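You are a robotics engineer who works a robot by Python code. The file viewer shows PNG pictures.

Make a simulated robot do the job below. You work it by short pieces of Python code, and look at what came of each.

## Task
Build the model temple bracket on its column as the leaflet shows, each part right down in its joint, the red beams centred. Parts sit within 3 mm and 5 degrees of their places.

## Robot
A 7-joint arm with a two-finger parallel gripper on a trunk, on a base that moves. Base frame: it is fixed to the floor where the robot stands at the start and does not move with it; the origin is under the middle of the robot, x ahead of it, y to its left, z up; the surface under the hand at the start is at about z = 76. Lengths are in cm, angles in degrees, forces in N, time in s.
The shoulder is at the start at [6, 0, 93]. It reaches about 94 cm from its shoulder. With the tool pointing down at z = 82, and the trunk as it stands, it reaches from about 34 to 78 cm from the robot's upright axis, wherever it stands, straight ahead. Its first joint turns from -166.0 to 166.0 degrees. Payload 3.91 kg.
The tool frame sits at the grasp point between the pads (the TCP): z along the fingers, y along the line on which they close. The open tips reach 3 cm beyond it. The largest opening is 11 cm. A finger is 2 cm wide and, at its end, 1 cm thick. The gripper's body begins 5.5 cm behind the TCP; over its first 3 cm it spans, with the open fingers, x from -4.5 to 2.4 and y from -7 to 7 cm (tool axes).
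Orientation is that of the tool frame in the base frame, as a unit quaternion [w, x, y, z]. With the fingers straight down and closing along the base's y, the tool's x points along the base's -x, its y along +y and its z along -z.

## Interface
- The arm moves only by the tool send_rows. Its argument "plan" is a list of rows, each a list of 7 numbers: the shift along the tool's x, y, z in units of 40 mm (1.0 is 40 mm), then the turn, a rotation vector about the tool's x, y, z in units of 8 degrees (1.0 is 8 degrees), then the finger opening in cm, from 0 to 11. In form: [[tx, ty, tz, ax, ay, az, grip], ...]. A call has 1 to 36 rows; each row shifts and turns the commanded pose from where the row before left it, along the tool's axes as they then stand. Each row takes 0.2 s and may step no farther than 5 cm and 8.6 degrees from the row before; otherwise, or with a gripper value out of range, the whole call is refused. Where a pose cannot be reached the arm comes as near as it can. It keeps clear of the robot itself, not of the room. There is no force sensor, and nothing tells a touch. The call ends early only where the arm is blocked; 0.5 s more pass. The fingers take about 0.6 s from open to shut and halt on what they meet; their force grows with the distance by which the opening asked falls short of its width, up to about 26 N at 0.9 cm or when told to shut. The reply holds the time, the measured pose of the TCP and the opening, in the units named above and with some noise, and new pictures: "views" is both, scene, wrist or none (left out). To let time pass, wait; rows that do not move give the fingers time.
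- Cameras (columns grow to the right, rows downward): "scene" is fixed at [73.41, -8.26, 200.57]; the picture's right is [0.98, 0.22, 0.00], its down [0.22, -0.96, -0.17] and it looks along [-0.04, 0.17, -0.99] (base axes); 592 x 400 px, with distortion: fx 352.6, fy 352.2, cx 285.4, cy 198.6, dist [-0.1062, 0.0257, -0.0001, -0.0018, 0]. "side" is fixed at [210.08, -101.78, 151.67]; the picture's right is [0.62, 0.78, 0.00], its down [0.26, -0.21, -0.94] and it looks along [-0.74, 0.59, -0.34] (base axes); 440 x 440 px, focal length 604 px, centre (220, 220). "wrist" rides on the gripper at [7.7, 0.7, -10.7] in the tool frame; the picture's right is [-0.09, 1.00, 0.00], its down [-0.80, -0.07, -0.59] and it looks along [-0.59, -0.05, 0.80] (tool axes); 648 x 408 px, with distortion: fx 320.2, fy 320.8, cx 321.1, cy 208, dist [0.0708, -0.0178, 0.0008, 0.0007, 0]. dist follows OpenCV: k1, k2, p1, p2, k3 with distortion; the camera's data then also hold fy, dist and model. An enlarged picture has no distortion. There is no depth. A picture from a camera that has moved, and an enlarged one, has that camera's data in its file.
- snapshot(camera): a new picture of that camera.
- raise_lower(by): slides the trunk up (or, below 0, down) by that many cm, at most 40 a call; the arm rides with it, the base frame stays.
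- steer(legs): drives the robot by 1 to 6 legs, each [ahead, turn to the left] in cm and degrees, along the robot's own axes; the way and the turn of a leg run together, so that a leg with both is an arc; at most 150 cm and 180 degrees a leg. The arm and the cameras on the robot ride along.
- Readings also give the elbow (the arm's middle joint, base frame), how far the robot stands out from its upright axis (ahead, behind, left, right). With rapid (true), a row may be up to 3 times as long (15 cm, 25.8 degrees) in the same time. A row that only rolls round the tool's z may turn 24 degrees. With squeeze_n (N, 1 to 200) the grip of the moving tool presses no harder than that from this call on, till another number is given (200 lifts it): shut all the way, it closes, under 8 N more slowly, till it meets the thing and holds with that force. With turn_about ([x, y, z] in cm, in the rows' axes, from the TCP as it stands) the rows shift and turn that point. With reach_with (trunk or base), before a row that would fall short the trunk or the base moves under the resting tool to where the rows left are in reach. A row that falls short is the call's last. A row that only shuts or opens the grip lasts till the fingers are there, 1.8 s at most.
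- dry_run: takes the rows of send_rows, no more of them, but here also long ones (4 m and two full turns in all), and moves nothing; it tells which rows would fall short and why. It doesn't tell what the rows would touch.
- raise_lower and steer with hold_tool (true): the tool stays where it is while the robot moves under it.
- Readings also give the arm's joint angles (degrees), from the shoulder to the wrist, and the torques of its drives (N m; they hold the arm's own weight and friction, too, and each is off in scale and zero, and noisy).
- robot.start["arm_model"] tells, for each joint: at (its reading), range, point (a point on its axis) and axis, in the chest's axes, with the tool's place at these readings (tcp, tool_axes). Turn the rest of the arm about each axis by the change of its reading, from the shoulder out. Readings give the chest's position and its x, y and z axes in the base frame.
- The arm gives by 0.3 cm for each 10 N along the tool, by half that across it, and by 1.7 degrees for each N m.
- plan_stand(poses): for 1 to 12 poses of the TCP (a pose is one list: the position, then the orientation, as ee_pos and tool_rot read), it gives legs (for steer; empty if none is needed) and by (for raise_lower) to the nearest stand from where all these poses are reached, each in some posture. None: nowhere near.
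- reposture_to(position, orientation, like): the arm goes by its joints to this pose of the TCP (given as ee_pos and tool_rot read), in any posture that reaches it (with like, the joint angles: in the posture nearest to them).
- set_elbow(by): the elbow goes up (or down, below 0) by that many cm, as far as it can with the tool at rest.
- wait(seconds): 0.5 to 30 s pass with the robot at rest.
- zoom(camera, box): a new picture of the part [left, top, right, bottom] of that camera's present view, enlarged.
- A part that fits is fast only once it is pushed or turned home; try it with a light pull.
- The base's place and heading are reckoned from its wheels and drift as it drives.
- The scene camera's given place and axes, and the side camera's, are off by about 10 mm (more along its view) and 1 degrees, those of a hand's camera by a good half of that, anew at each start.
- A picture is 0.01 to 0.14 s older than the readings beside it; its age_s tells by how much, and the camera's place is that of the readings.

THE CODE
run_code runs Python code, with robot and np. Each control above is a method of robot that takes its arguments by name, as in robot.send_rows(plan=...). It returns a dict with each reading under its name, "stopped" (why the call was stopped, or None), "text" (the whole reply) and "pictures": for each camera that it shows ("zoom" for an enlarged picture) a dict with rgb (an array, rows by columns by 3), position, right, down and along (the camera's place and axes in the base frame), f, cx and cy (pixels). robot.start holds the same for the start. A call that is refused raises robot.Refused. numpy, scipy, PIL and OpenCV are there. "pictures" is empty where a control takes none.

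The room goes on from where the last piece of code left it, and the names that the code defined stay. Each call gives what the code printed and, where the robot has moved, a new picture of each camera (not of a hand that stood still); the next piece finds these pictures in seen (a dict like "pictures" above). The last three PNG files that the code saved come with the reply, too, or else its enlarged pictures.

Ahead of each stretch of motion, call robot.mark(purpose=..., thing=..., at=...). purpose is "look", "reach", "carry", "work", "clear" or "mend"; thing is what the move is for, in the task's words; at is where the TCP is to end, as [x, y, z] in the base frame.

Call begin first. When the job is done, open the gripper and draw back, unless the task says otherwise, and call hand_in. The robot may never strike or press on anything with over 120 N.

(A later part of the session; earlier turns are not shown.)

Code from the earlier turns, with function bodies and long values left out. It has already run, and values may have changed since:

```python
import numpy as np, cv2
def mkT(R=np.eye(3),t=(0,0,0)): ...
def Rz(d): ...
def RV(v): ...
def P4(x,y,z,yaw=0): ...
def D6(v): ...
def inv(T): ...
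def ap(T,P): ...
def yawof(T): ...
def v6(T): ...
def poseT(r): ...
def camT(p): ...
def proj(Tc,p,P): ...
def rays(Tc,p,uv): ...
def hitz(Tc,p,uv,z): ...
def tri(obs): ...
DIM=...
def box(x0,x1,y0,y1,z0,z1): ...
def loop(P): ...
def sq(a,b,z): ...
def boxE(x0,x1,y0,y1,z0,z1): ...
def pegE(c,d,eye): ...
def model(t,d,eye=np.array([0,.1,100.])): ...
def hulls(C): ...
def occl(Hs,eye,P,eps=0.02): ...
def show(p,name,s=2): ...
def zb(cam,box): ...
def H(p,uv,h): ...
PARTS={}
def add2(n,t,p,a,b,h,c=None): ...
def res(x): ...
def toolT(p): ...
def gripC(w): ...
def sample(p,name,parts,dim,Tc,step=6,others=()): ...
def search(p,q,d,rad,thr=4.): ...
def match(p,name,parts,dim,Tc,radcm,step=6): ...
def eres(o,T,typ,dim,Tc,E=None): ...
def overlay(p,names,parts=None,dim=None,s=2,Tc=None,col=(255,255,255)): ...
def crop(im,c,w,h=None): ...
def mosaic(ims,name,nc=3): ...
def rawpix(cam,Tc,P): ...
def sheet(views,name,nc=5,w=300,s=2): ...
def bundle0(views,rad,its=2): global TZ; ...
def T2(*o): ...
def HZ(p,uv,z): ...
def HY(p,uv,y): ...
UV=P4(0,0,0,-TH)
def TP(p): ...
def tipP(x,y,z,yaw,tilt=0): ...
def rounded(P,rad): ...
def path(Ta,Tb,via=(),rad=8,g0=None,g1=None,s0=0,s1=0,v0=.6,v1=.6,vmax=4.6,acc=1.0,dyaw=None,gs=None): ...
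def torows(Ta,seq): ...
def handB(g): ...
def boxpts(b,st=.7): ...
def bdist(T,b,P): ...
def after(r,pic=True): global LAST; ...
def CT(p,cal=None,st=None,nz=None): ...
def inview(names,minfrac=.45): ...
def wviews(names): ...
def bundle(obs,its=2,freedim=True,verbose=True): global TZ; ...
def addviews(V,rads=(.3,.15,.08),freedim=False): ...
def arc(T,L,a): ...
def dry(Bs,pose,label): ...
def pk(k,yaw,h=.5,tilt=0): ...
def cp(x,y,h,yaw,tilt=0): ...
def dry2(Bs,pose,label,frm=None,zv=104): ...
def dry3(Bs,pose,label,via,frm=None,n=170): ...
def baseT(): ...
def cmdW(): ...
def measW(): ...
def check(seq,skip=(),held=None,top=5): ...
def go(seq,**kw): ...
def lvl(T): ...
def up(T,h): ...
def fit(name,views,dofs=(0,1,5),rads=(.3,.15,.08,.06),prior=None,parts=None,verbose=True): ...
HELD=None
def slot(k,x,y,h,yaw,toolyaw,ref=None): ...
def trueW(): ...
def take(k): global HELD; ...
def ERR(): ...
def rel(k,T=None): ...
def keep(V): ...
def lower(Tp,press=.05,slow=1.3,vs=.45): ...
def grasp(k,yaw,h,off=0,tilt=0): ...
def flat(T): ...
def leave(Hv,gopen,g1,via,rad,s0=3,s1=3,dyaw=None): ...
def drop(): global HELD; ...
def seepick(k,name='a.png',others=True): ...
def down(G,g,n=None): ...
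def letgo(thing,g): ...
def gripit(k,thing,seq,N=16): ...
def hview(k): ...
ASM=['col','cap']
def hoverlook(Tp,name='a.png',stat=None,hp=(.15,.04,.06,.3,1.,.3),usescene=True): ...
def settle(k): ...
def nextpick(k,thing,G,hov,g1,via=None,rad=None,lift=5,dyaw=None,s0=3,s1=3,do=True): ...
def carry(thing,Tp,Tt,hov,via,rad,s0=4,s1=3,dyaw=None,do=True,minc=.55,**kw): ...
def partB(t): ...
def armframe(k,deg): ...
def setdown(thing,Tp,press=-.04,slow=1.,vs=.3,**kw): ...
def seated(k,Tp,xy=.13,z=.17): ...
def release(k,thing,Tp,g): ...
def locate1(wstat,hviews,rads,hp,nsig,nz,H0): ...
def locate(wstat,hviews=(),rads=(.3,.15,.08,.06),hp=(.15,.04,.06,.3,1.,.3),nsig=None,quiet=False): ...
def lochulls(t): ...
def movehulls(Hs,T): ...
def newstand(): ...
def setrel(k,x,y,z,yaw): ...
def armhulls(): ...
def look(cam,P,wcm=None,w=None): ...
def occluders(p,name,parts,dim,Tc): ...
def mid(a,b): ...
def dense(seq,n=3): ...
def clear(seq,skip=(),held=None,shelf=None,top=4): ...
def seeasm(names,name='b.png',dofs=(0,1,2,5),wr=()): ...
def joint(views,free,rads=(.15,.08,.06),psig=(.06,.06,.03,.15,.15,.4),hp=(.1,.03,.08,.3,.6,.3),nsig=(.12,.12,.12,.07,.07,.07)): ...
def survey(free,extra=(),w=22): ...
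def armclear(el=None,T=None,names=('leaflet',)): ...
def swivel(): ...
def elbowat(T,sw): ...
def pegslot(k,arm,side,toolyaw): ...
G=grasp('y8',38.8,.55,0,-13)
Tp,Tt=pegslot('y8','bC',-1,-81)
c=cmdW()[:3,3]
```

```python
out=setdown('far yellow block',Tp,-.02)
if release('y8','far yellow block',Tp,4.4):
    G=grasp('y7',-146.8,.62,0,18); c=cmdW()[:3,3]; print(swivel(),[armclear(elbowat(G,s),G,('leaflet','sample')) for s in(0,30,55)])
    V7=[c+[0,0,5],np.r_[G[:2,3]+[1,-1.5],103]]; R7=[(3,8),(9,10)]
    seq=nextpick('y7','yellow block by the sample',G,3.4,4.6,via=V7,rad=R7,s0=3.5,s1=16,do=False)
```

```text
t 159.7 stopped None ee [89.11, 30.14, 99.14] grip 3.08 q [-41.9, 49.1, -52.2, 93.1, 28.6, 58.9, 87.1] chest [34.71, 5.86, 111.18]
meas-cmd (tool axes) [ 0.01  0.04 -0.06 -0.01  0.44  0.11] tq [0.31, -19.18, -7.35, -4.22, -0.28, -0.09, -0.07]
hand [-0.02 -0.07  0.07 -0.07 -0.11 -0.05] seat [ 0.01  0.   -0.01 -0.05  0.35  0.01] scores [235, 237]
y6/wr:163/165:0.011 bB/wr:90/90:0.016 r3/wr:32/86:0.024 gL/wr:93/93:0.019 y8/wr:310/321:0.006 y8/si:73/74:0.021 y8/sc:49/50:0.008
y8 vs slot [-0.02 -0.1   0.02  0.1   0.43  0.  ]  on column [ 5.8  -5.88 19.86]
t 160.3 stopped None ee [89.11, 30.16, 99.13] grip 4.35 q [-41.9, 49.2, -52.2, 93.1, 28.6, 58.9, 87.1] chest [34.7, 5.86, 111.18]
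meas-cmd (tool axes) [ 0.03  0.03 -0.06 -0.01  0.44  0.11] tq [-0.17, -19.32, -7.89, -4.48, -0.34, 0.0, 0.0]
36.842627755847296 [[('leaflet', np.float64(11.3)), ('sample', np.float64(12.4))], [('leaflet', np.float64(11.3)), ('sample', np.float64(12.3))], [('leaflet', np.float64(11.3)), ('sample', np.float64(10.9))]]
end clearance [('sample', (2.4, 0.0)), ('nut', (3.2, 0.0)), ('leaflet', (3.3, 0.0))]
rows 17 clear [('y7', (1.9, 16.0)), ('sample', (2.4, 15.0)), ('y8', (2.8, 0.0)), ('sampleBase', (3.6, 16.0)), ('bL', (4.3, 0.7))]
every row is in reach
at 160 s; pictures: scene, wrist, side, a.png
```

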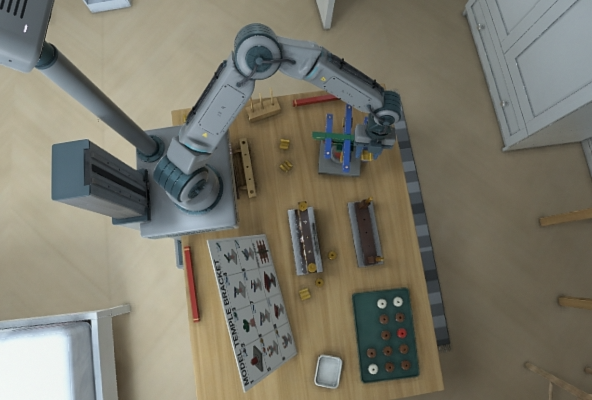

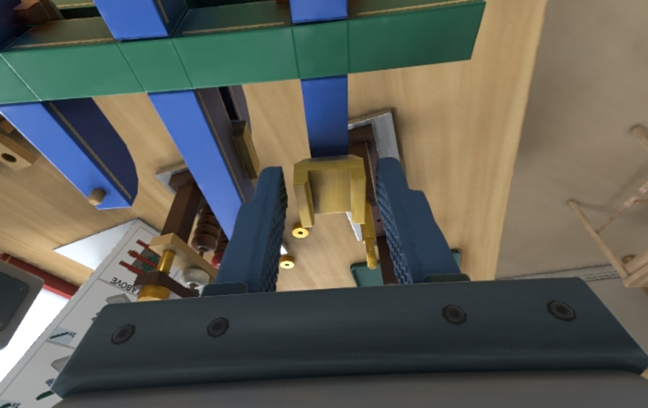

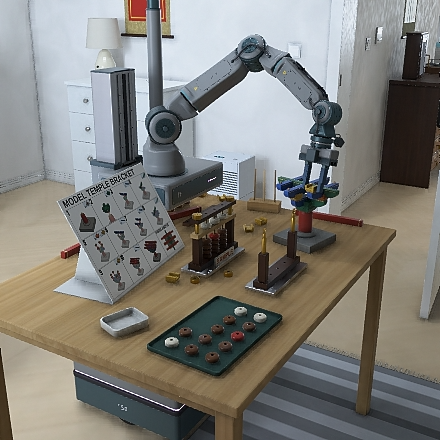

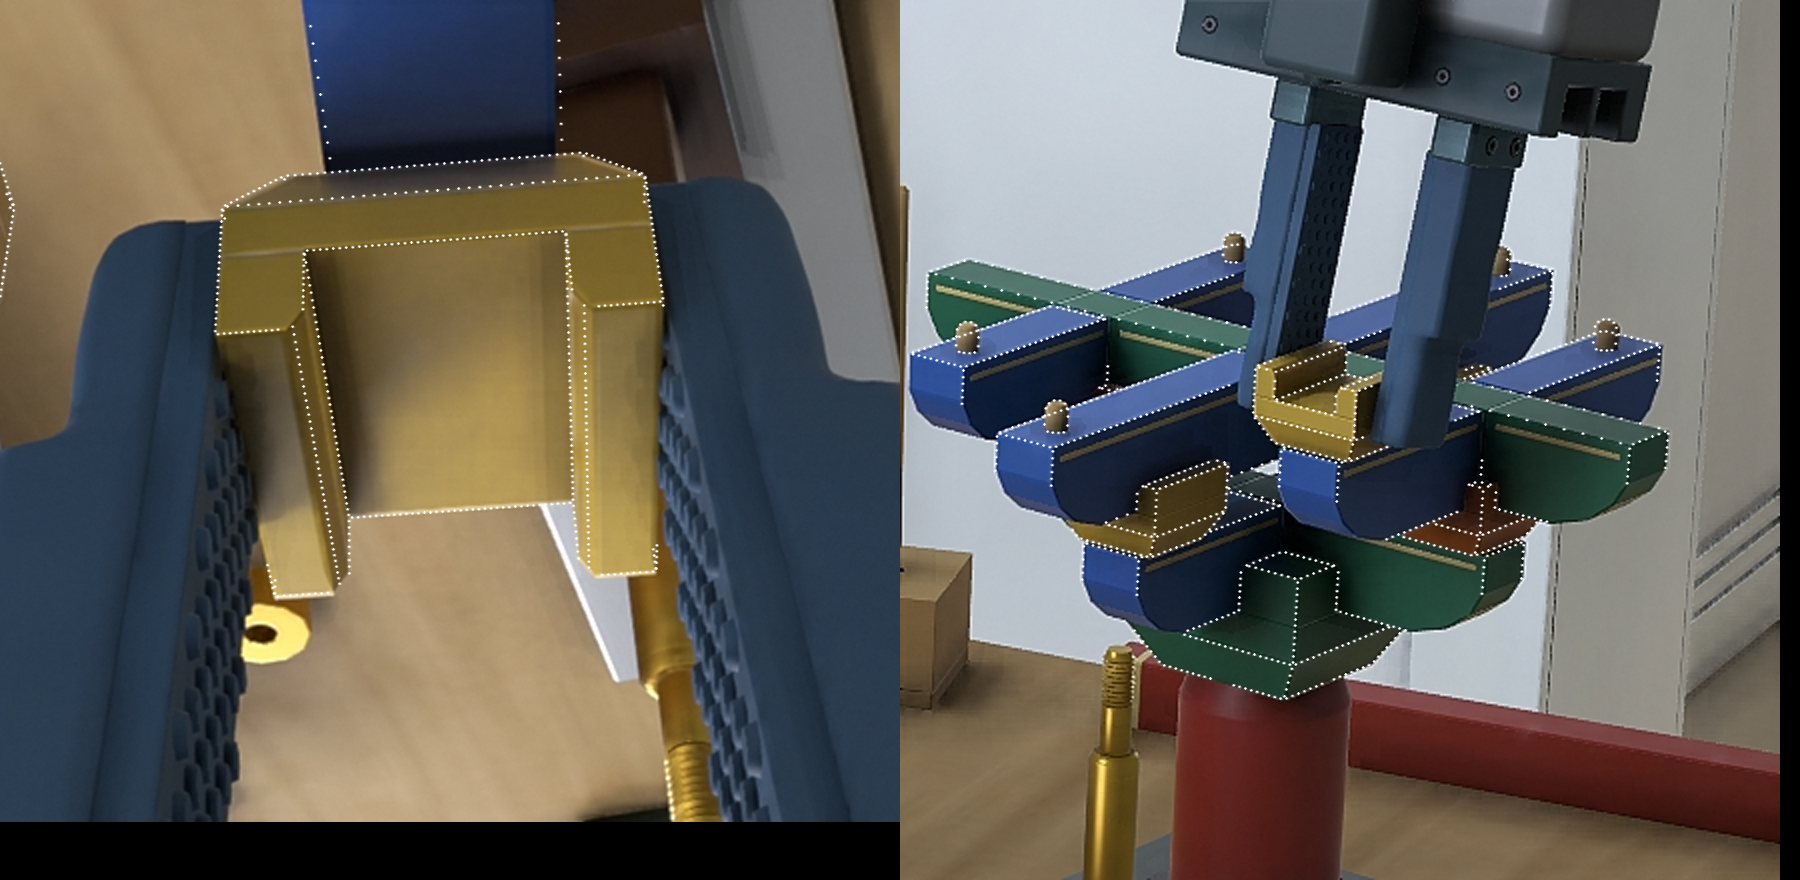

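```python
pw=nextpick('y7','yellow block by the sample',G,3.4,4.6,via=V7,rad=R7,s0=3.5,s1=16)
print(swivel(),armclear(names=('leaflet','sample')))
seeasm(['bB','bL','bC','gL','y8'])
```

```text
end clearance [('sample', (2.4, 0.0)), ('nut', (3.2, 0.0)), ('leaflet', (3.3, 0.0))]
rows 17 clear [('y7', (1.9, 16.0)), ('sample', (2.4, 15.0)), ('y8', (2.8, 0.0)), ('sampleBase', (3.6, 16.0)), ('bL', (4.3, 0.7))]
every row is in reach
t 164.5 stopped None ee [79.83, -16.92, 82.62] grip 4.55 q [29.5, 55.4, -38.6, 115.3, 84.5, 47.4, 38.5] chest [34.75, 5.97, 110.9]
meas-cmd (tool axes) [-0.06 -0.15  0.02  0.19  0.08  0.04] tq [-0.12, -19.64, -6.47, -1.69, 0.04, 0.18, -0.02]
hand [-0.05  0.05  0.04 -0.   -0.   -0.01] seat [0. 0. 0. 0. 0. 0.] scores [45, 45]
y7/wr:336/378:0.002
y7 moved [ 0.    0.    0.    0.    0.   -0.06] sd [0.   0.   0.17] res [0.002] n [338]
30.840812211177166 [('leaflet', np.float64(12.9)), ('sample', np.float64(14.1))]
bB moved [0.01 0.   0.01 0.   0.   0.05] sd [0.01 0.01 0.01 0.07] res [0.009, 0.015] n [101, 130]
    bB on column [ -6.04   0.08  17.25   0.     0.   -89.89]
bL moved [-0.01  0.    0.    0.    0.   -0.01] sd [0.01 0.01 0.01 0.04] res [0.015, 0.01] n [141, 173]
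    bL on column [ -0.05   0.09  17.25  -0.    -0.   -90.18]
bC moved [-0.    0.01 -0.    0.    0.   -0.73] sd [0.01 0.01 0.01 0.07] res [0.014, 0.015] n [78, 90]
    bC on column [  5.96   0.08  17.25  -0.    -0.   -91.11]
gL moved [ 0.01  0.01 -0.    0.    0.    0.01] sd [0.01 0.01 0.01 0.06] res [0.014, 0.019] n [94, 116]
    gL on column [-0.01  0.05 17.26  0.    0.    0.01]
y8 moved [ 0.01 -0.01  0.02  0.    0.   -0.02] sd [0.01 0.01 0.01 0.28] res [0.023, 0.017] n [101, 73]
    y8 on column [  5.79  -5.9   19.86  -0.    -0.   -90.39]
at 165 s; pictures: scene, wrist, side, a.png, b.png
```

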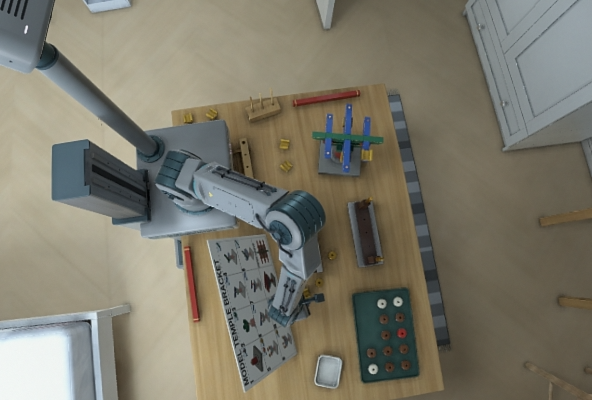

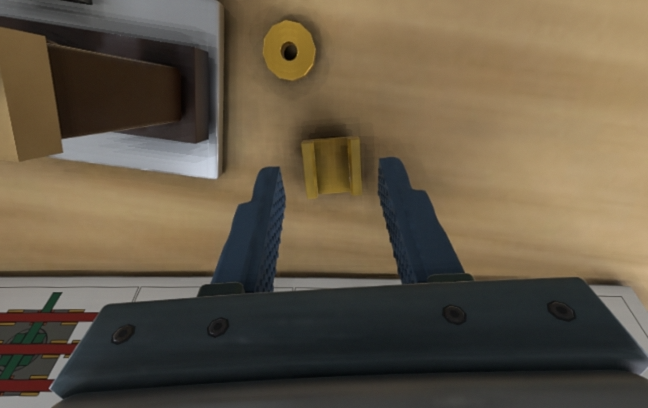

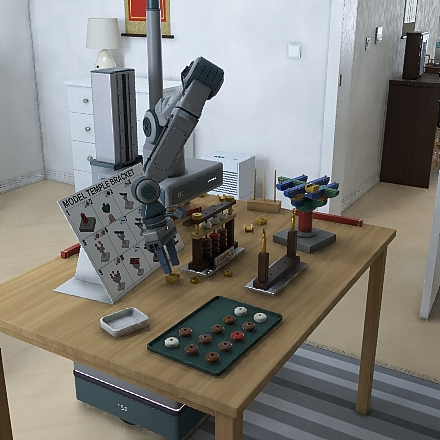

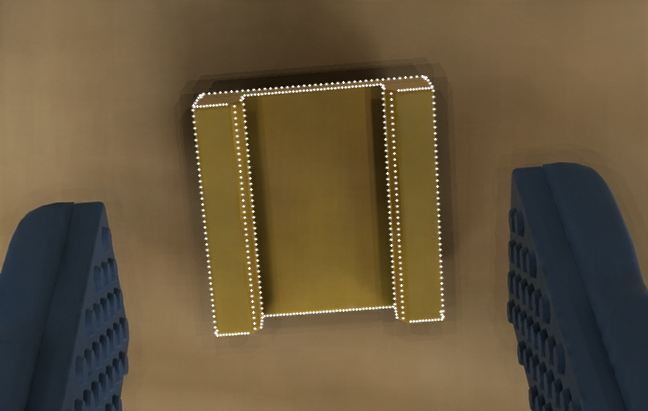

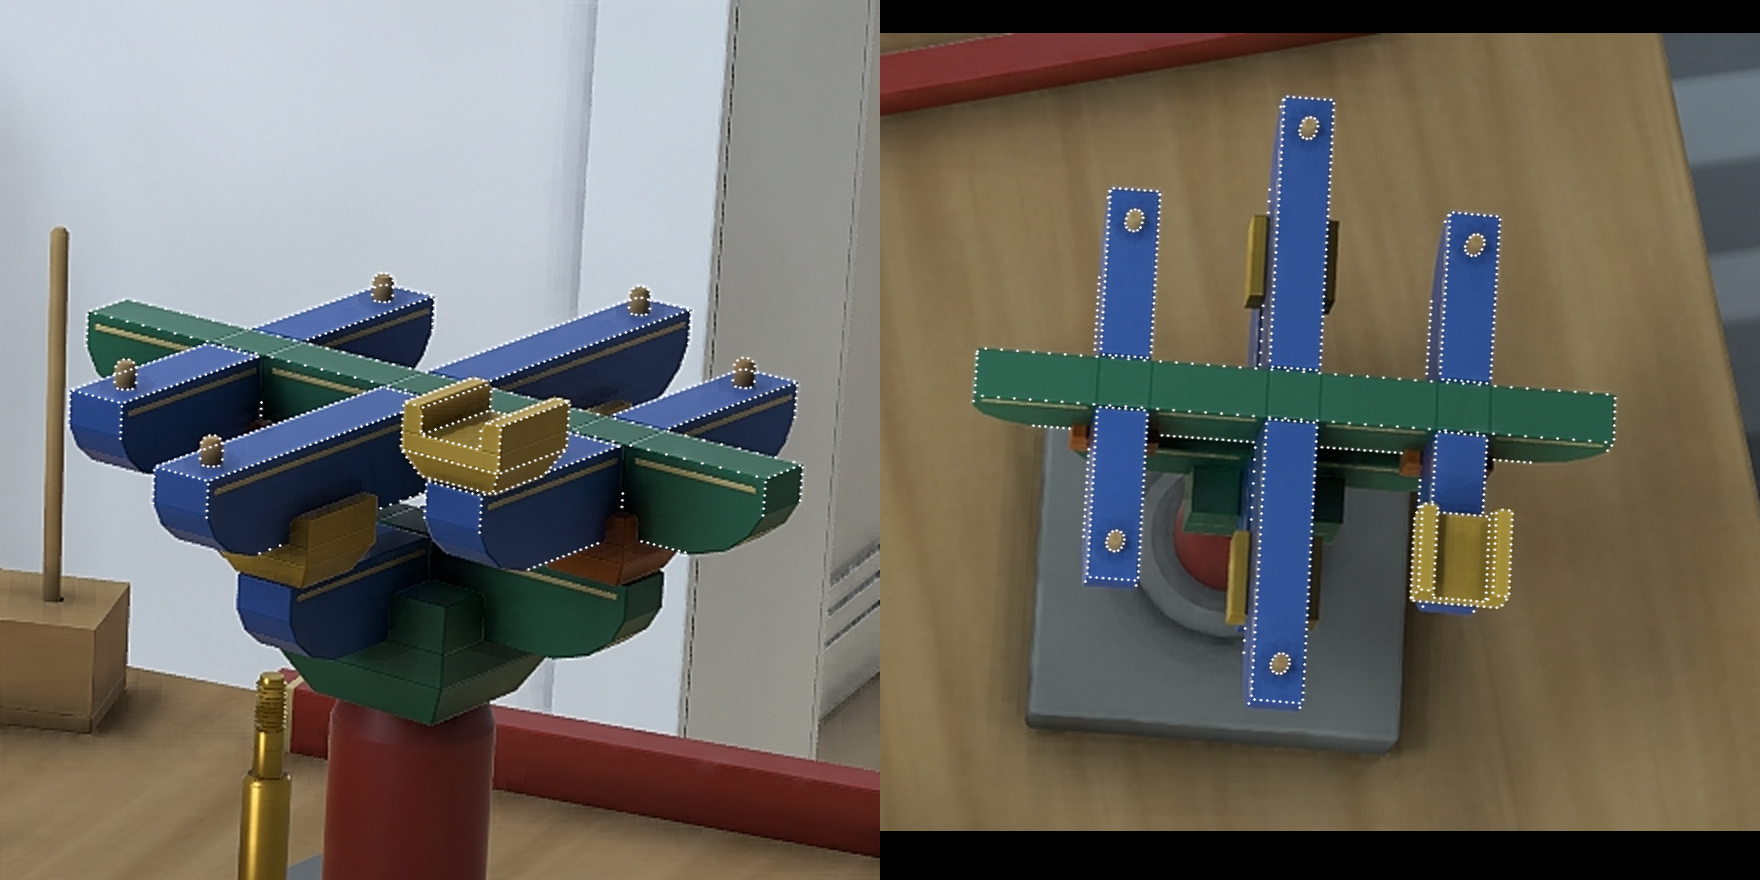

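```python
G=grasp('y7',-146.8,.62,0,18); pw=gripit('y7','yellow block by the sample',down(G,4.4),N=14)
Tp,Tt=pegslot('y7','bL',-1,-81); c=cmdW()[:3,3]
out=carry('yellow block by the sample',Tp,Tt,1.5,[np.r_[c[:2]+[.7,-1],104],np.r_[Tt[:2,3],104.5]],[(6,8),(9,3.5)],s0=18,hp=(.2,.04,.15,.3,1.5,.3))
```

```text
t 166.7 stopped None ee [79.95, -16.99, 79.46] grip 3.04 q [31.2, 59.4, -35.8, 113.7, 88.9, 45.8, 35.3] chest [34.75, 5.97, 110.9]
meas-cmd (tool axes) [-0.04 -0.04  0.17  0.25  0.13  0.22] tq [0.1, -19.56, -6.01, -1.89, 0.09, 0.19, -0.06]
y7 moved [ 0.08 -0.04  0.    0.    0.    0.02] sd [0.   0.   0.17] res [0.003] n [267]
in hand [   0.18   -0.01   -3.5    28.22    0.14 -177.57]
rows 18 clear [('bL/held', (0.8, 17.0)), ('bL', (1.2, 17.0)), ('sample', (2.4, 1.3)), ('nut/held', (2.5, 0.0)), ('y8/held', (2.9, 16.7))]
every row is in reach
t 170.8 stopped None ee [84.16, 23.92, 100.6] grip 3.04 q [-21.5, 30.6, -38.4, 112.9, 47.6, 53.8, 57.2] chest [34.76, 5.98, 111.11]
meas-cmd (tool axes) [0.07 0.09 0.01 0.12 0.17 0.18] tq [0.08, -16.54, -4.44, -4.58, 0.07, 0.2, 0.01]
hand [-0.12 -0.01  0.05  0.05  0.1  -0.11] seat [-0.02  0.    0.04  0.07  0.42 -0.06] scores [324, 324]
y3/wr:315/339:0.006 y4/wr:330/352:0.017 y6/wr:145/145:0.004 col/wr:72/72:0.010 bB/wr:86/86:0.009 y8/wr:294/336:0.009 y7/wr:262/300:0.003 y7/si:62/62:0.020
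y7 vs slot [-0.01 -0.07  1.39  0.24 -0.69  0.06]  on column [-0.01 -9.9  21.22]
at 171 s; pictures: scene, wrist, side, a.png
```

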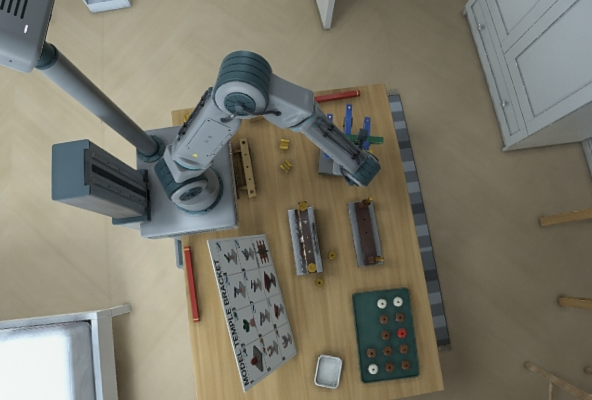

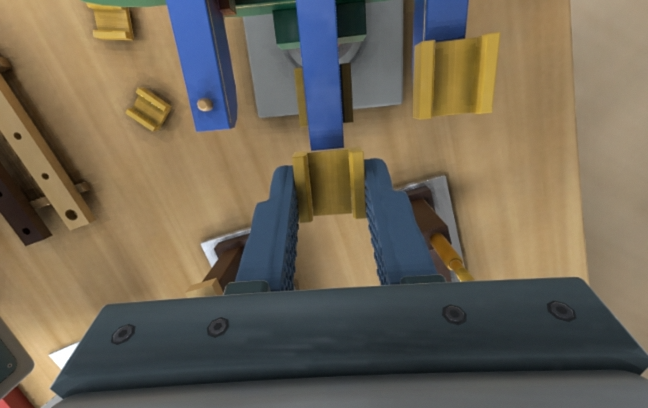

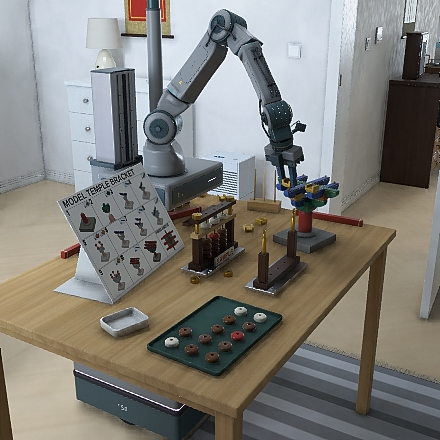

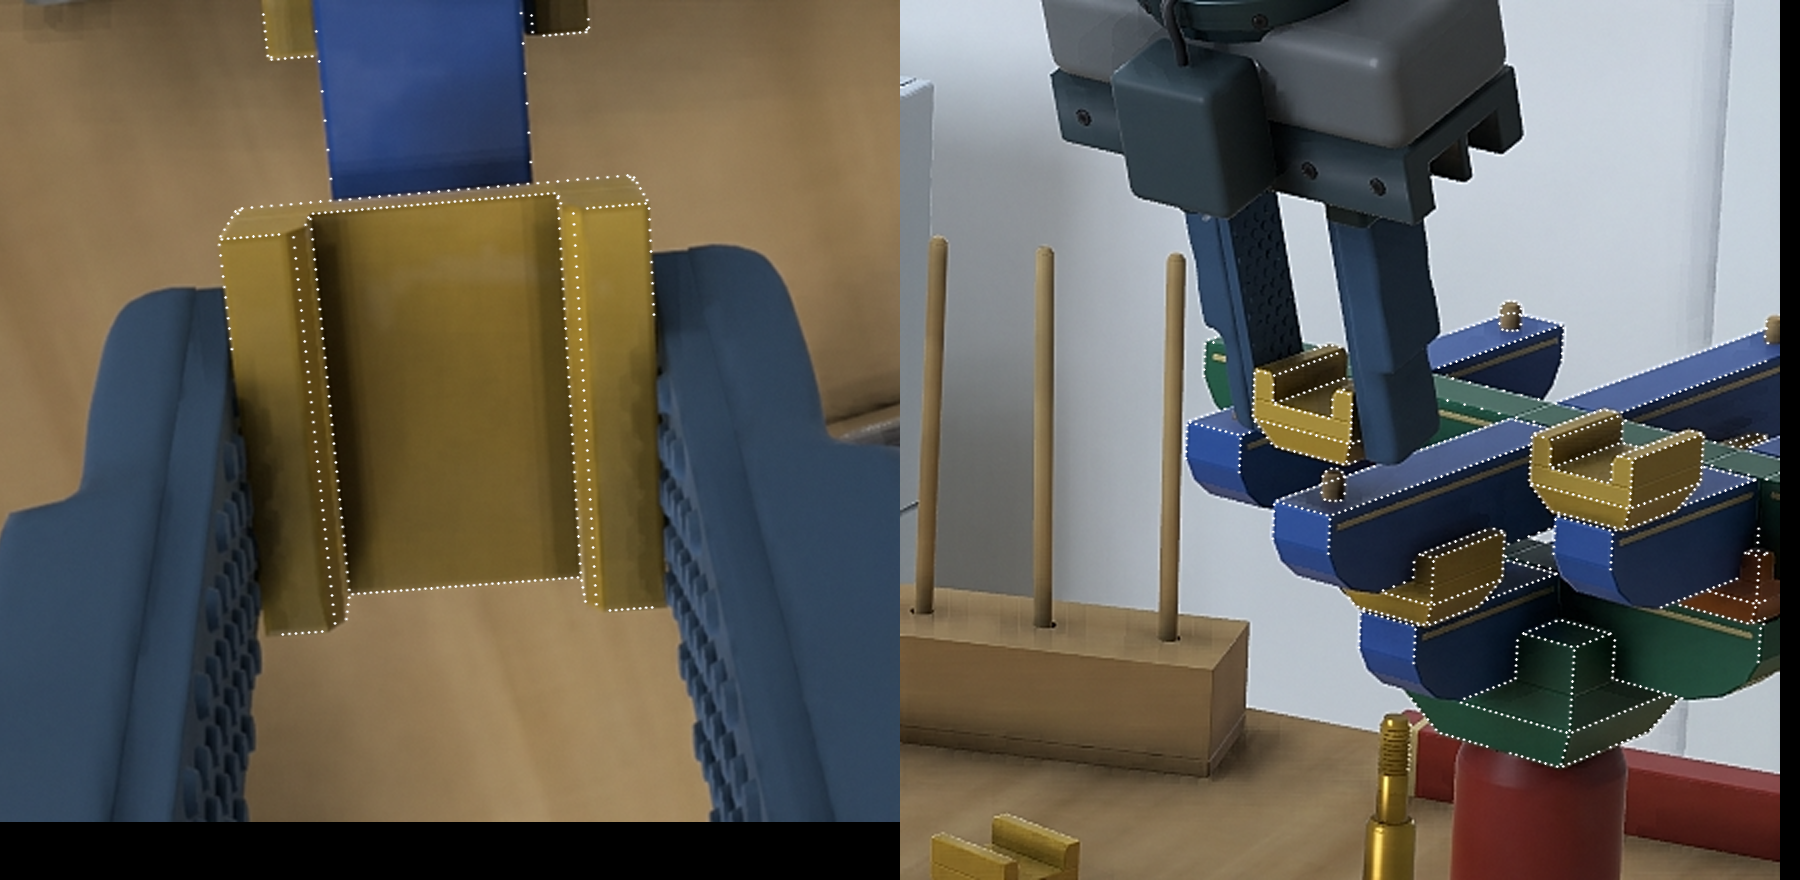

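```python
out=setdown('yellow block by the sample',Tp,-.02)
print(out if not isinstance(out,dict) else {k:v for k,v in out.items() if k!='pictures'})
```

```text
0.28,   -0.37,   67.18],
       [  -0.89,    0.28,    0.37,  -14.41],
       [  -0.89,    0.37,   -0.28,   56.98],
       [  -0.89,    0.37,    0.28,   -5.63],
       [  -0.88,    0.28,    0.38,  -16.13],
       [  -0.85,    0.44,    0.29,   -9.01],
       [  -0.77,   -0.3 ,    0.57,  -36.96],
       [  -0.38,    0.91,   -0.19,   21.29],
       [  -0.37,   -0.89,   -0.28,   46.4 ],
       [  -0.37,   -0.89,    0.28,  -16.21],
       [  -0.37,   -0.28,   -0.89,  108.57],
       [  -0.37,   -0.28,    0.89, -105.8 ],
       [  -0.37,    0.28,   -0.89,  103.9 ],
       [  -0.37,    0.28,    0.89, -118.04],
       [  -0.37,    0.89,   -0.28,   31.69],
       [  -0.37,    0.89,    0.28,  -45.3 ],
       [  -0.3 ,   -0.81,    0.51,  -45.45],
       [  -0.28,   -0.89,   -0.37,   52.44],
       [  -0.28,   -0.89,    0.37,  -29.15],
       [  -0.28,   -0.37,   -0.89,  105.83],
       [  -0.28,   -0.37,    0.89, -108.94],
       [  -0.28,    0.37,   -0.89,   99.74],
       [  -0.28,    0.37,    0.89, -124.9 ],
       [  -0.28,    0.89,   -0.37,   37.73],
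       [  -0.28,    0.89,    0.37,  -62.44],
       [  -0.06,    0.92,   -0.38,   29.73],
       [   0.01,   -0.92,    0.38,  -42.51],
       [   0.28,   -0.89,   -0.37,   29.68],
       [   0.28,   -0.89,    0.37,  -56.92],
       [   0.28,   -0.37,   -0.89,   83.07],
       [   0.28,   -0.37,    0.89, -141.94],
       [   0.28,    0.37,   -0.89,   76.97],
       [   0.28,    0.37,    0.89, -157.9 ],
       [   0.28,    0.89,   -0.37,    8.85],
       [   0.28,    0.89,    0.37,  -95.44],
       [   0.3 ,    0.79,   -0.53,   33.24],
       [   0.37,   -0.89,   -0.28,   16.73],
       [   0.37,   -0.89,    0.28,  -49.79],
       [   0.37,   -0.28,   -0.89,   78.91],
       [   0.37,   -0.28,    0.89, -148.8 ],
       [   0.37,    0.28,   -0.89,   74.23],
       [   0.37,    0.28,    0.89, -161.04],
       [   0.37,    0.89,   -0.28,   -8.28],
       [   0.37,    0.89,    0.28,  -88.31],
       [   0.38,   -0.91,    0.16,  -32.72],
       [   0.75,    0.3 ,   -0.59,   24.87],
       [   0.83,   -0.48,   -0.29,   -4.24],
       [   0.87,   -0.29,   -0.4 ,    4.66],
       [   0.89,   -0.37,   -0.28,  -11.46],
       [   0.89,   -0.37,    0.28,  -91.48],
       [   0.89,   -0.28,   -0.37,   -1.18],
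       [   0.89,   -0.28,    0.37, -105.47],
       [   0.89,    0.28,   -0.37,  -13.42],
       [   0.89,    0.28,    0.37, -117.71],
       [   0.89,    0.37,   -0.28,  -27.41],
       [   0.89,    0.37,    0.28, -107.43]]), array([[  -0.89,   -0.37,   -0.28,   93.25],
       [  -0.89,   -0.37,    0.28,   13.23],
       [  -0.89,   -0.28,   -0.37,  103.53],
       [  -0.89,   -0.28,    0.37,   -0.76],
       [  -0.89,    0.28,   -0.37,   91.29],
       [  -0.89,    0.28,    0.37,  -13.  ],
       [  -0.89,    0.37,   -0.28,   77.3 ],
       [  -0.89,    0.37,    0.28,   -2.72],
       [  -0.63,   -0.3 ,   -0.72,  138.11],
       [  -0.58,    0.3 ,   -0.76,  127.95],
       [  -0.37,   -0.89,   -0.28,   74.12],
       [  -0.37,   -0.89,    0.28,   -5.9 ],
       [  -0.37,   -0.28,   -0.89,  136.09],
       [  -0.37,   -0.28,    0.89, -104.91],
       [  -0.37,    0.28,   -0.89,  125.93],
       [  -0.37,    0.28,    0.89, -117.15],
       [  -0.37,    0.89,   -0.28,   35.61],
       [  -0.37,    0.89,    0.28,  -44.41],
       [  -0.35,   -0.89,   -0.3 ,   75.87],
       [  -0.3 ,    0.8 ,   -0.52,   66.16],
       [  -0.28,   -0.89,   -0.37,   78.  ],
       [  -0.28,   -0.89,    0.37,  -23.03],
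       [  -0.28,   -0.37,   -0.89,  130.37],
       [  -0.28,   -0.37,    0.89, -108.06],
       [  -0.28,    0.37,   -0.89,  117.13],
       [  -0.28,    0.37,    0.89, -124.01],
       [  -0.28,    0.89,   -0.37,   42.74],
       [  -0.28,    0.89,    0.37,  -61.55],
       [  -0.16,    0.91,   -0.38,   36.45],
       [   0.24,   -0.9 ,    0.37,  -54.07],
       [   0.28,   -0.89,   -0.37,   30.1 ],
       [   0.28,   -0.89,    0.37,  -57.2 ],
       [   0.28,   -0.37,   -0.89,   82.47],
       [   0.28,   -0.37,    0.89, -141.06],
       [   0.28,    0.37,   -0.89,   69.23],
       [   0.28,    0.37,    0.89, -157.01],
       [   0.28,    0.89,   -0.37,   -1.86],
       [   0.28,    0.89,    0.37,  -94.55],
       [   0.29,   -0.86,    0.42,  -64.52],
       [   0.37,   -0.89,   -0.28,   12.68],
       [   0.37,   -0.89,    0.28,  -54.31],
       [   0.37,   -0.28,   -0.89,   73.67],
       [   0.37,   -0.28,    0.89, -147.92],
       [   0.37,    0.28,   -0.89,   63.51],
       [   0.37,    0.28,    0.89, -160.16],
       [   0.37,    0.89,   -0.28,  -19.28],
       [   0.37,    0.89,    0.28,  -87.42],
       [   0.37,    0.9 ,    0.24,  -81.42],
       [   0.41,    0.86,    0.29,  -90.5 ],
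       [   0.63,   -0.3 ,    0.72, -139.17],
       [   0.67,    0.3 ,    0.67, -148.84],
       [   0.89,   -0.37,   -0.28,  -40.82],
       [   0.89,   -0.37,    0.28, -107.81],
       [   0.89,   -0.28,   -0.37,  -32.2 ],
       [   0.89,   -0.28,    0.37, -119.5 ],
       [   0.89,    0.28,   -0.37,  -42.36],
       [   0.89,    0.28,    0.37, -129.66],
       [   0.89,    0.37,   -0.28,  -54.06],
       [   0.89,    0.37,    0.28, -121.05]]), array([[  -0.92,    0.38,   -0.14,   81.76],
       [  -0.89,   -0.3 ,   -0.35,  116.8 ],
       [  -0.89,   -0.37,   -0.28,  110.14],
       [  -0.89,   -0.37,    0.28,   43.15],
       [  -0.89,   -0.28,   -0.37,  118.59],
       [  -0.89,   -0.28,    0.37,   31.46],
       [  -0.89,    0.28,   -0.37,  107.32],
       [  -0.89,    0.28,    0.37,   21.3 ],
       [  -0.89,    0.37,   -0.28,   95.98],
       [  -0.89,    0.37,    0.28,   29.91],
       [  -0.38,    0.92,    0.01,    8.95],
       [  -0.37,   -0.89,   -0.28,   75.37],
       [  -0.37,   -0.89,    0.28,    8.38],
       [  -0.37,   -0.28,   -0.89,  133.1 ],
       [  -0.37,   -0.28,    0.89,  -74.41],
       [  -0.37,    0.28,   -0.89,  121.83],
       [  -0.37,    0.28,    0.89,  -84.57],
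       [  -0.37,    0.89,   -0.28,   41.59],
       [  -0.37,    0.89,    0.28,  -23.59],
       [  -0.3 ,   -0.79,   -0.54,   98.26],
       [  -0.28,   -0.89,   -0.37,   78.26],
       [  -0.28,   -0.89,    0.37,   -9.04],
       [  -0.28,   -0.37,   -0.89,  127.57],
       [  -0.28,   -0.37,    0.89,  -80.13],
       [  -0.28,    0.37,   -0.89,  112.88],
       [  -0.28,    0.37,    0.89,  -93.37],
       [  -0.28,    0.89,   -0.37,   43.98],
       [  -0.28,    0.89,    0.37,  -41.  ],
       [   0.28,   -0.89,   -0.37,   30.37],
       [   0.28,   -0.89,    0.37,  -56.94],
       [   0.28,   -0.37,   -0.89,   79.82],
       [   0.28,   -0.37,    0.89, -128.03],
       [   0.28,    0.37,   -0.89,   65.13],
       [   0.28,    0.37,    0.89, -141.27],
       [   0.28,    0.89,   -0.37,   -3.77],
       [   0.28,    0.89,    0.37,  -88.9 ],
       [   0.3 ,   -0.77,   -0.56,   49.65],
       [   0.37,   -0.89,   -0.28,   12.95],
       [   0.37,   -0.89,    0.28,  -54.04],
       [   0.37,   -0.28,   -0.89,   70.87],
       [   0.37,   -0.28,    0.89, -136.83],
       [   0.37,    0.28,   -0.89,   59.6 ],
       [   0.37,    0.28,    0.89, -146.99],
       [   0.37,    0.89,   -0.28,  -20.64],
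       [   0.37,    0.89,    0.28,  -86.01],
       [   0.38,    0.92,   -0.02,  -52.32],
       [   0.86,   -0.29,   -0.42,  -23.46],
       [   0.89,   -0.37,   -0.28,  -40.55],
       [   0.89,   -0.37,    0.28, -107.54],
       [   0.89,   -0.28,   -0.37,  -31.94],
       [   0.89,   -0.28,    0.37, -119.24],
       [   0.89,    0.28,   -0.37,  -42.92],
       [   0.89,    0.28,    0.37, -129.4 ],
       [   0.89,    0.37,   -0.28,  -54.26],
       [   0.89,    0.37,    0.28, -120.78],
       [   0.9 ,    0.37,   -0.21,  -63.95],
       [   0.91,   -0.14,   -0.38,  -35.62]]), array([[  -0.99,   -0.14,   -0.  ,   86.13],
       [  -0.14,    0.94,    0.31,  -51.87],
       [  -0.04,    0.3 ,   -0.95,  100.07],
       [   0.04,   -0.3 ,    0.95, -105.57],
       [   0.14,   -0.94,   -0.31,   44.87],
       [   0.99,    0.14,    0.  ,  -89.63]])]})
at 172 s; pictures: scene, wrist, side, a.png
```

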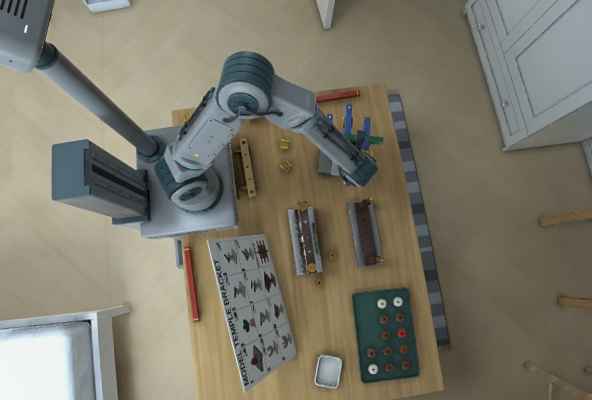

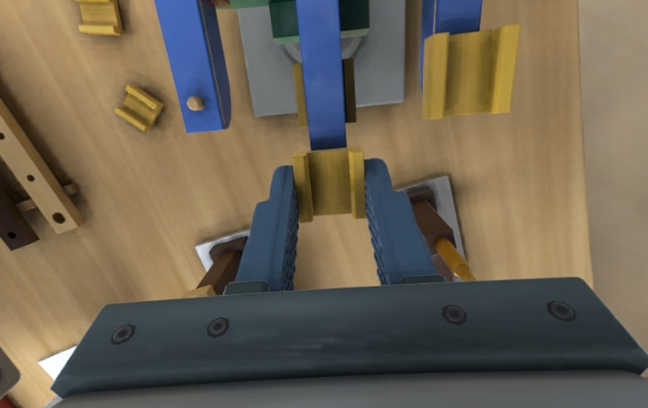

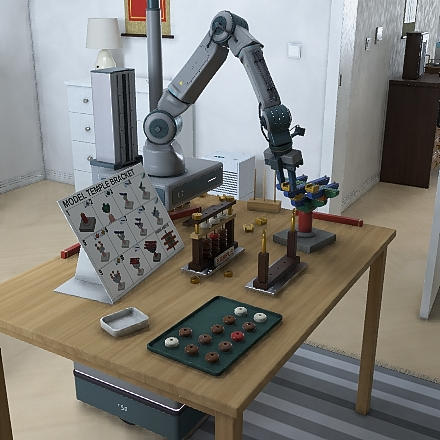

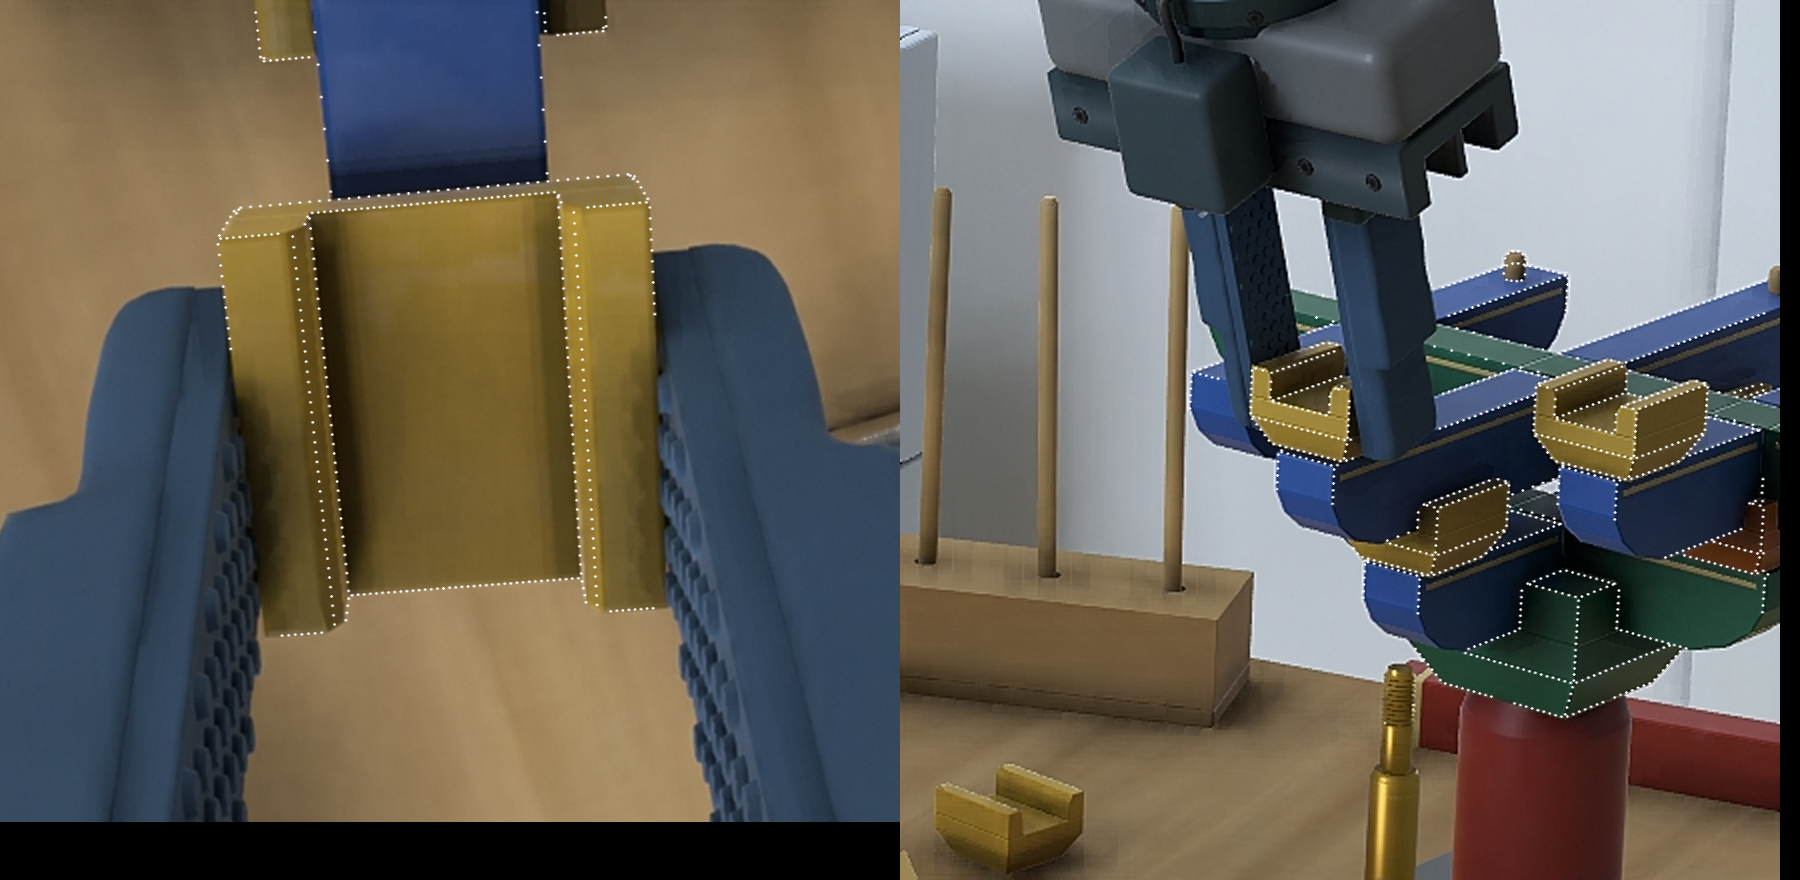

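```python
print(rel('y7'))
_=release('y7','yellow block by the sample',Tp,4.4)
print(HELD if not isinstance(HELD,dict) else list(HELD.keys()), ASM)
print(v6(cmdW()))
```

```text
[-0.11 -9.97 19.96 -0.04 -0.38 89.91]
t 172.6 stopped None ee [83.99, 23.78, 99.29] grip 4.48 q [-21.1, 31.6, -37.4, 114.0, 49.0, 51.5, 55.5] chest [34.76, 5.98, 111.11]
meas-cmd (tool axes) [ 0.06  0.12 -0.05 -0.12  0.44  0.07] tq [-0.2, -15.89, -4.31, -4.71, 0.08, 0.13, 0.01]
None ['col', 'cap', 'bA', 'gS', 'o1', 'o2', 'y5', 'y6', 'bL', 'bB', 'bC', 'gL', 'y8', 'y7']
[  84.09   24.2    99.28 -108.77 -125.58  -16.74]
at 173 s; pictures: scene, wrist, side
```

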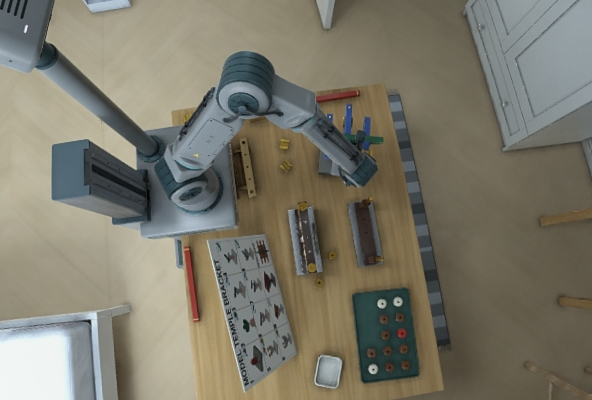

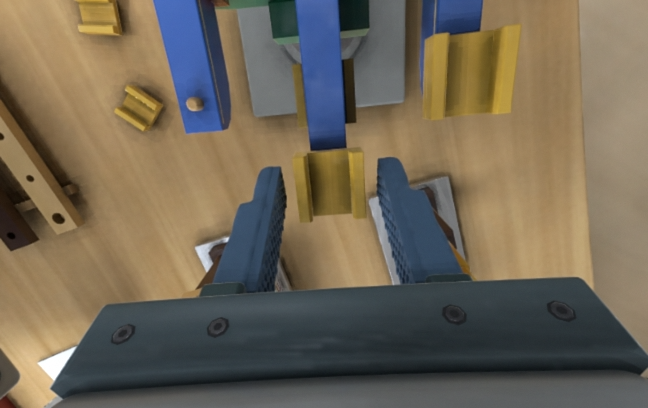

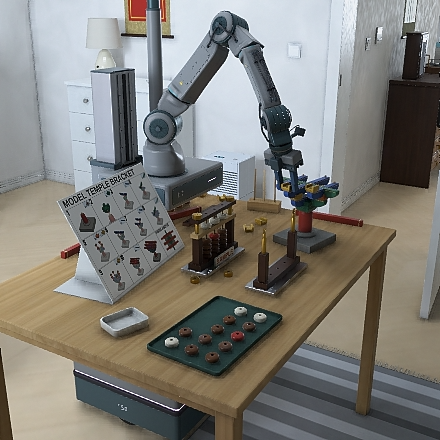

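```python
for k in ('y1','y2','y3','y4','r1','r2','r3'):
    T=PARTS[k]['T']; print(k,np.round(T[:3,3],2),'uv',np.round(UV(T[:3,3]) if callable(UV) else 0,1),'psi',round(np.degrees(np.arctan2(T[1,0],T[0,0])),1))
print(DIM)
c=cmdW()[:3,3]
G=grasp('y4',-33,.3,off=0,tilt=0)
pw=nextpick('y4','yellow block',G,3.4,4.6,via=[c+[0,0,6],np.r_[G[:2,3],103]],rad=[(3.5,8),(10,11)],do=False)
```

```text
y1 [24.07 36.38 75.91] uv 0 psi -62.1
y2 [32.59 39.91 75.91] uv 0 psi -21.7
y3 [62.03 34.29 75.91] uv 0 psi 2.6
y4 [64.57 26.28 75.91] uv 0 psi -32.6
r1 [38.89 12.21 75.91] uv 0 psi -86.9
r2 [73.28 56.04 75.91] uv 0 psi 23.1
r3 [ 42.44 -21.89  75.91] uv 0 psi -66.9
{'W': 1.78, 'H': np.float64(2.5618233463877584), 'nw': np.float64(1.8157252712754781), 'Ls': np.float64(14.57224865836788), 'Ll': np.float64(22.546220681196893), 'Lg': np.float64(22.547263730751148), 'Lgs': np.float64(14.561727231429646), 'ps': np.float64(5.989666312717442), 'pl': np.float64(9.986320143352286), 'pg': np.float64(5.992912578641548), 'ph': np.float64(0.7728150757948785), 'pr': np.float64(0.2925300763965883), 'ch': 0.15, 'eh': 1.1, 'el': 2.2, 'yS': 3.09, 'yL': 3.09, 'yB': np.float64(2.307877886879807), 'y1': np.float64(0.7288465484850841), 'y2': np.float64(1.2569595303093182), 'y3': 2.02, 'yc': 1.87, 'oS': np.float64(3.088996109640035), 'oc': np.float64(1.8956298290888862), 'o3': 2.02, 'cS': 5.53, 'cB': np.float64(4.020243334024641), 'c1': 1.33, 'c2': np.float64(2.3485348111840203), 'c3': 3.72, 'cc': np.float64(1.8842111273168773), 'rL': np.float64(25.891430173734797), 'rW': np.float64(1.7198105994794775), 'rH': np.float64(2.1142958530876133), 'rs': 0.8, 'B': np.float64(14.899208192328492), 'Bh': np.float64(2.4001070330213143), 'tS': np.float64(1.6018578908196495), 't0': np.float64(10.99644213561211), 't1': np.float64(12.265145316432685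), 'cr': np.float64(2.290072945874355)}
end clearance [('y3', (3.6, 0.0)), ('gL', (3.9, 0.0)), ('bB', (5.7, 0.0))]
rows 11 clear [('y4', (1.8, 10.0)), ('gL', (2.8, 10.0)), ('y7', (3.3, 0.0)), ('y3', (4.1, 10.0)), ('bL', (4.6, 0.0))]
every row is in reach
at 173 s; pictures: scene, wrist, side
```

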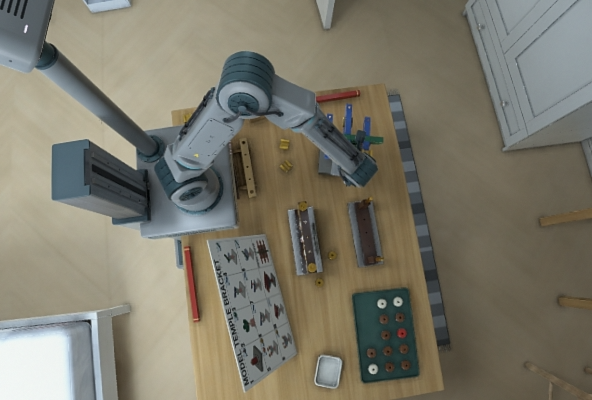

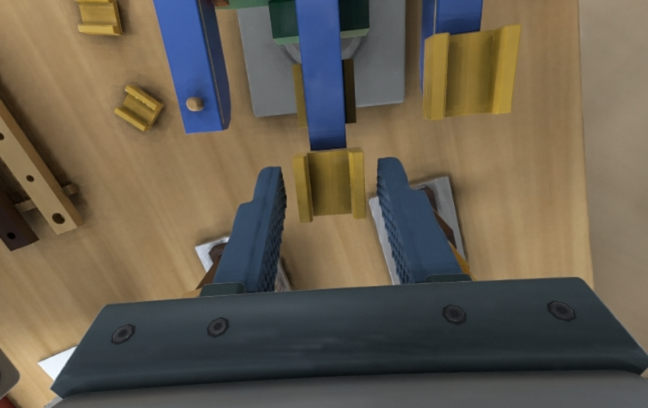

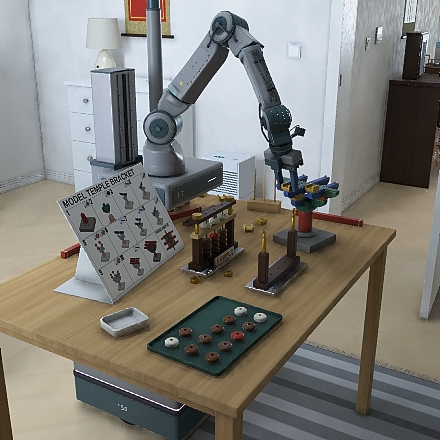

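```python
pw=nextpick('y4','yellow block',G,3.4,4.6,via=[c+[0,0,6],np.r_[G[:2,3],103]],rad=[(3.5,8),(10,11)],do=True)
_=seeasm(['y7','y8','bL','bB','bC'])
```

```text
end clearance [('y3', (3.6, 0.0)), ('gL', (3.9, 0.0)), ('bB', (5.7, 0.0))]
rows 11 clear [('y4', (1.8, 10.0)), ('gL', (2.8, 10.0)), ('y7', (3.3, 0.0)), ('y3', (4.1, 10.0)), ('bL', (4.6, 0.0))]
every row is in reach
t 175.7 stopped None ee [64.37, 26.07, 82.69] grip 4.6 q [-14.8, 39.0, 0.9, 141.7, 45.2, -0.6, 24.2] chest [34.74, 5.97, 111.11]
meas-cmd (tool axes) [ 0.02  0.15 -0.2   0.02  0.38  0.19] tq [0.14, -15.11, -1.12, -0.51, -0.23, -0.07, 0.02]
hand [ 0.02 -0.14  0.02  0.01 -0.   -0.04] seat [0. 0. 0. 0. 0. 0.] scores [78, 78]
y3/wr:176/199:0.007 y4/wr:352/403:0.007
y4 moved [-0.01  0.    0.    0.    0.   -0.11] sd [0.01 0.   0.17] res [0.005] n [350]
y7 moved [-0.02  0.01  0.02  0.    0.   -0.14] sd [0.01 0.01 0.01 0.29] res [0.023, 0.013] n [100, 73]
    y7 on column [-0.12 -9.98 19.86  0.    0.   89.77]
y8 moved [ 0.    0.   -0.01  0.    0.   -0.04] sd [0.01 0.01 0.01 0.28] res [0.022, 0.018] n [100, 75]
    y8 on column [  5.79  -5.9   19.85  -0.    -0.   -90.43]
bL moved [ 0.04  0.   -0.01  0.    0.   -0.03] sd [0.01 0.01 0.01 0.05] res [0.012, 0.009] n [107, 135]
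    bL on column [ -0.05   0.05  17.24  -0.    -0.   -90.21]
bB moved [-0.    0.    0.    0.    0.   -0.02] sd [0.01 0.01 0.01 0.07] res [0.014, 0.013] n [90, 131]
    bB on column [ -6.03   0.09  17.25   0.     0.   -89.91]
bC moved [ 0.  0. -0.  0.  0. -0.] sd [0.01 0.01 0.01 0.07] res [0.016, 0.017] n [77, 89]
    bC on column [  5.96   0.08  17.24  -0.    -0.   -91.11]
at 176 s; pictures: scene, wrist, side, a.png, b.png
```

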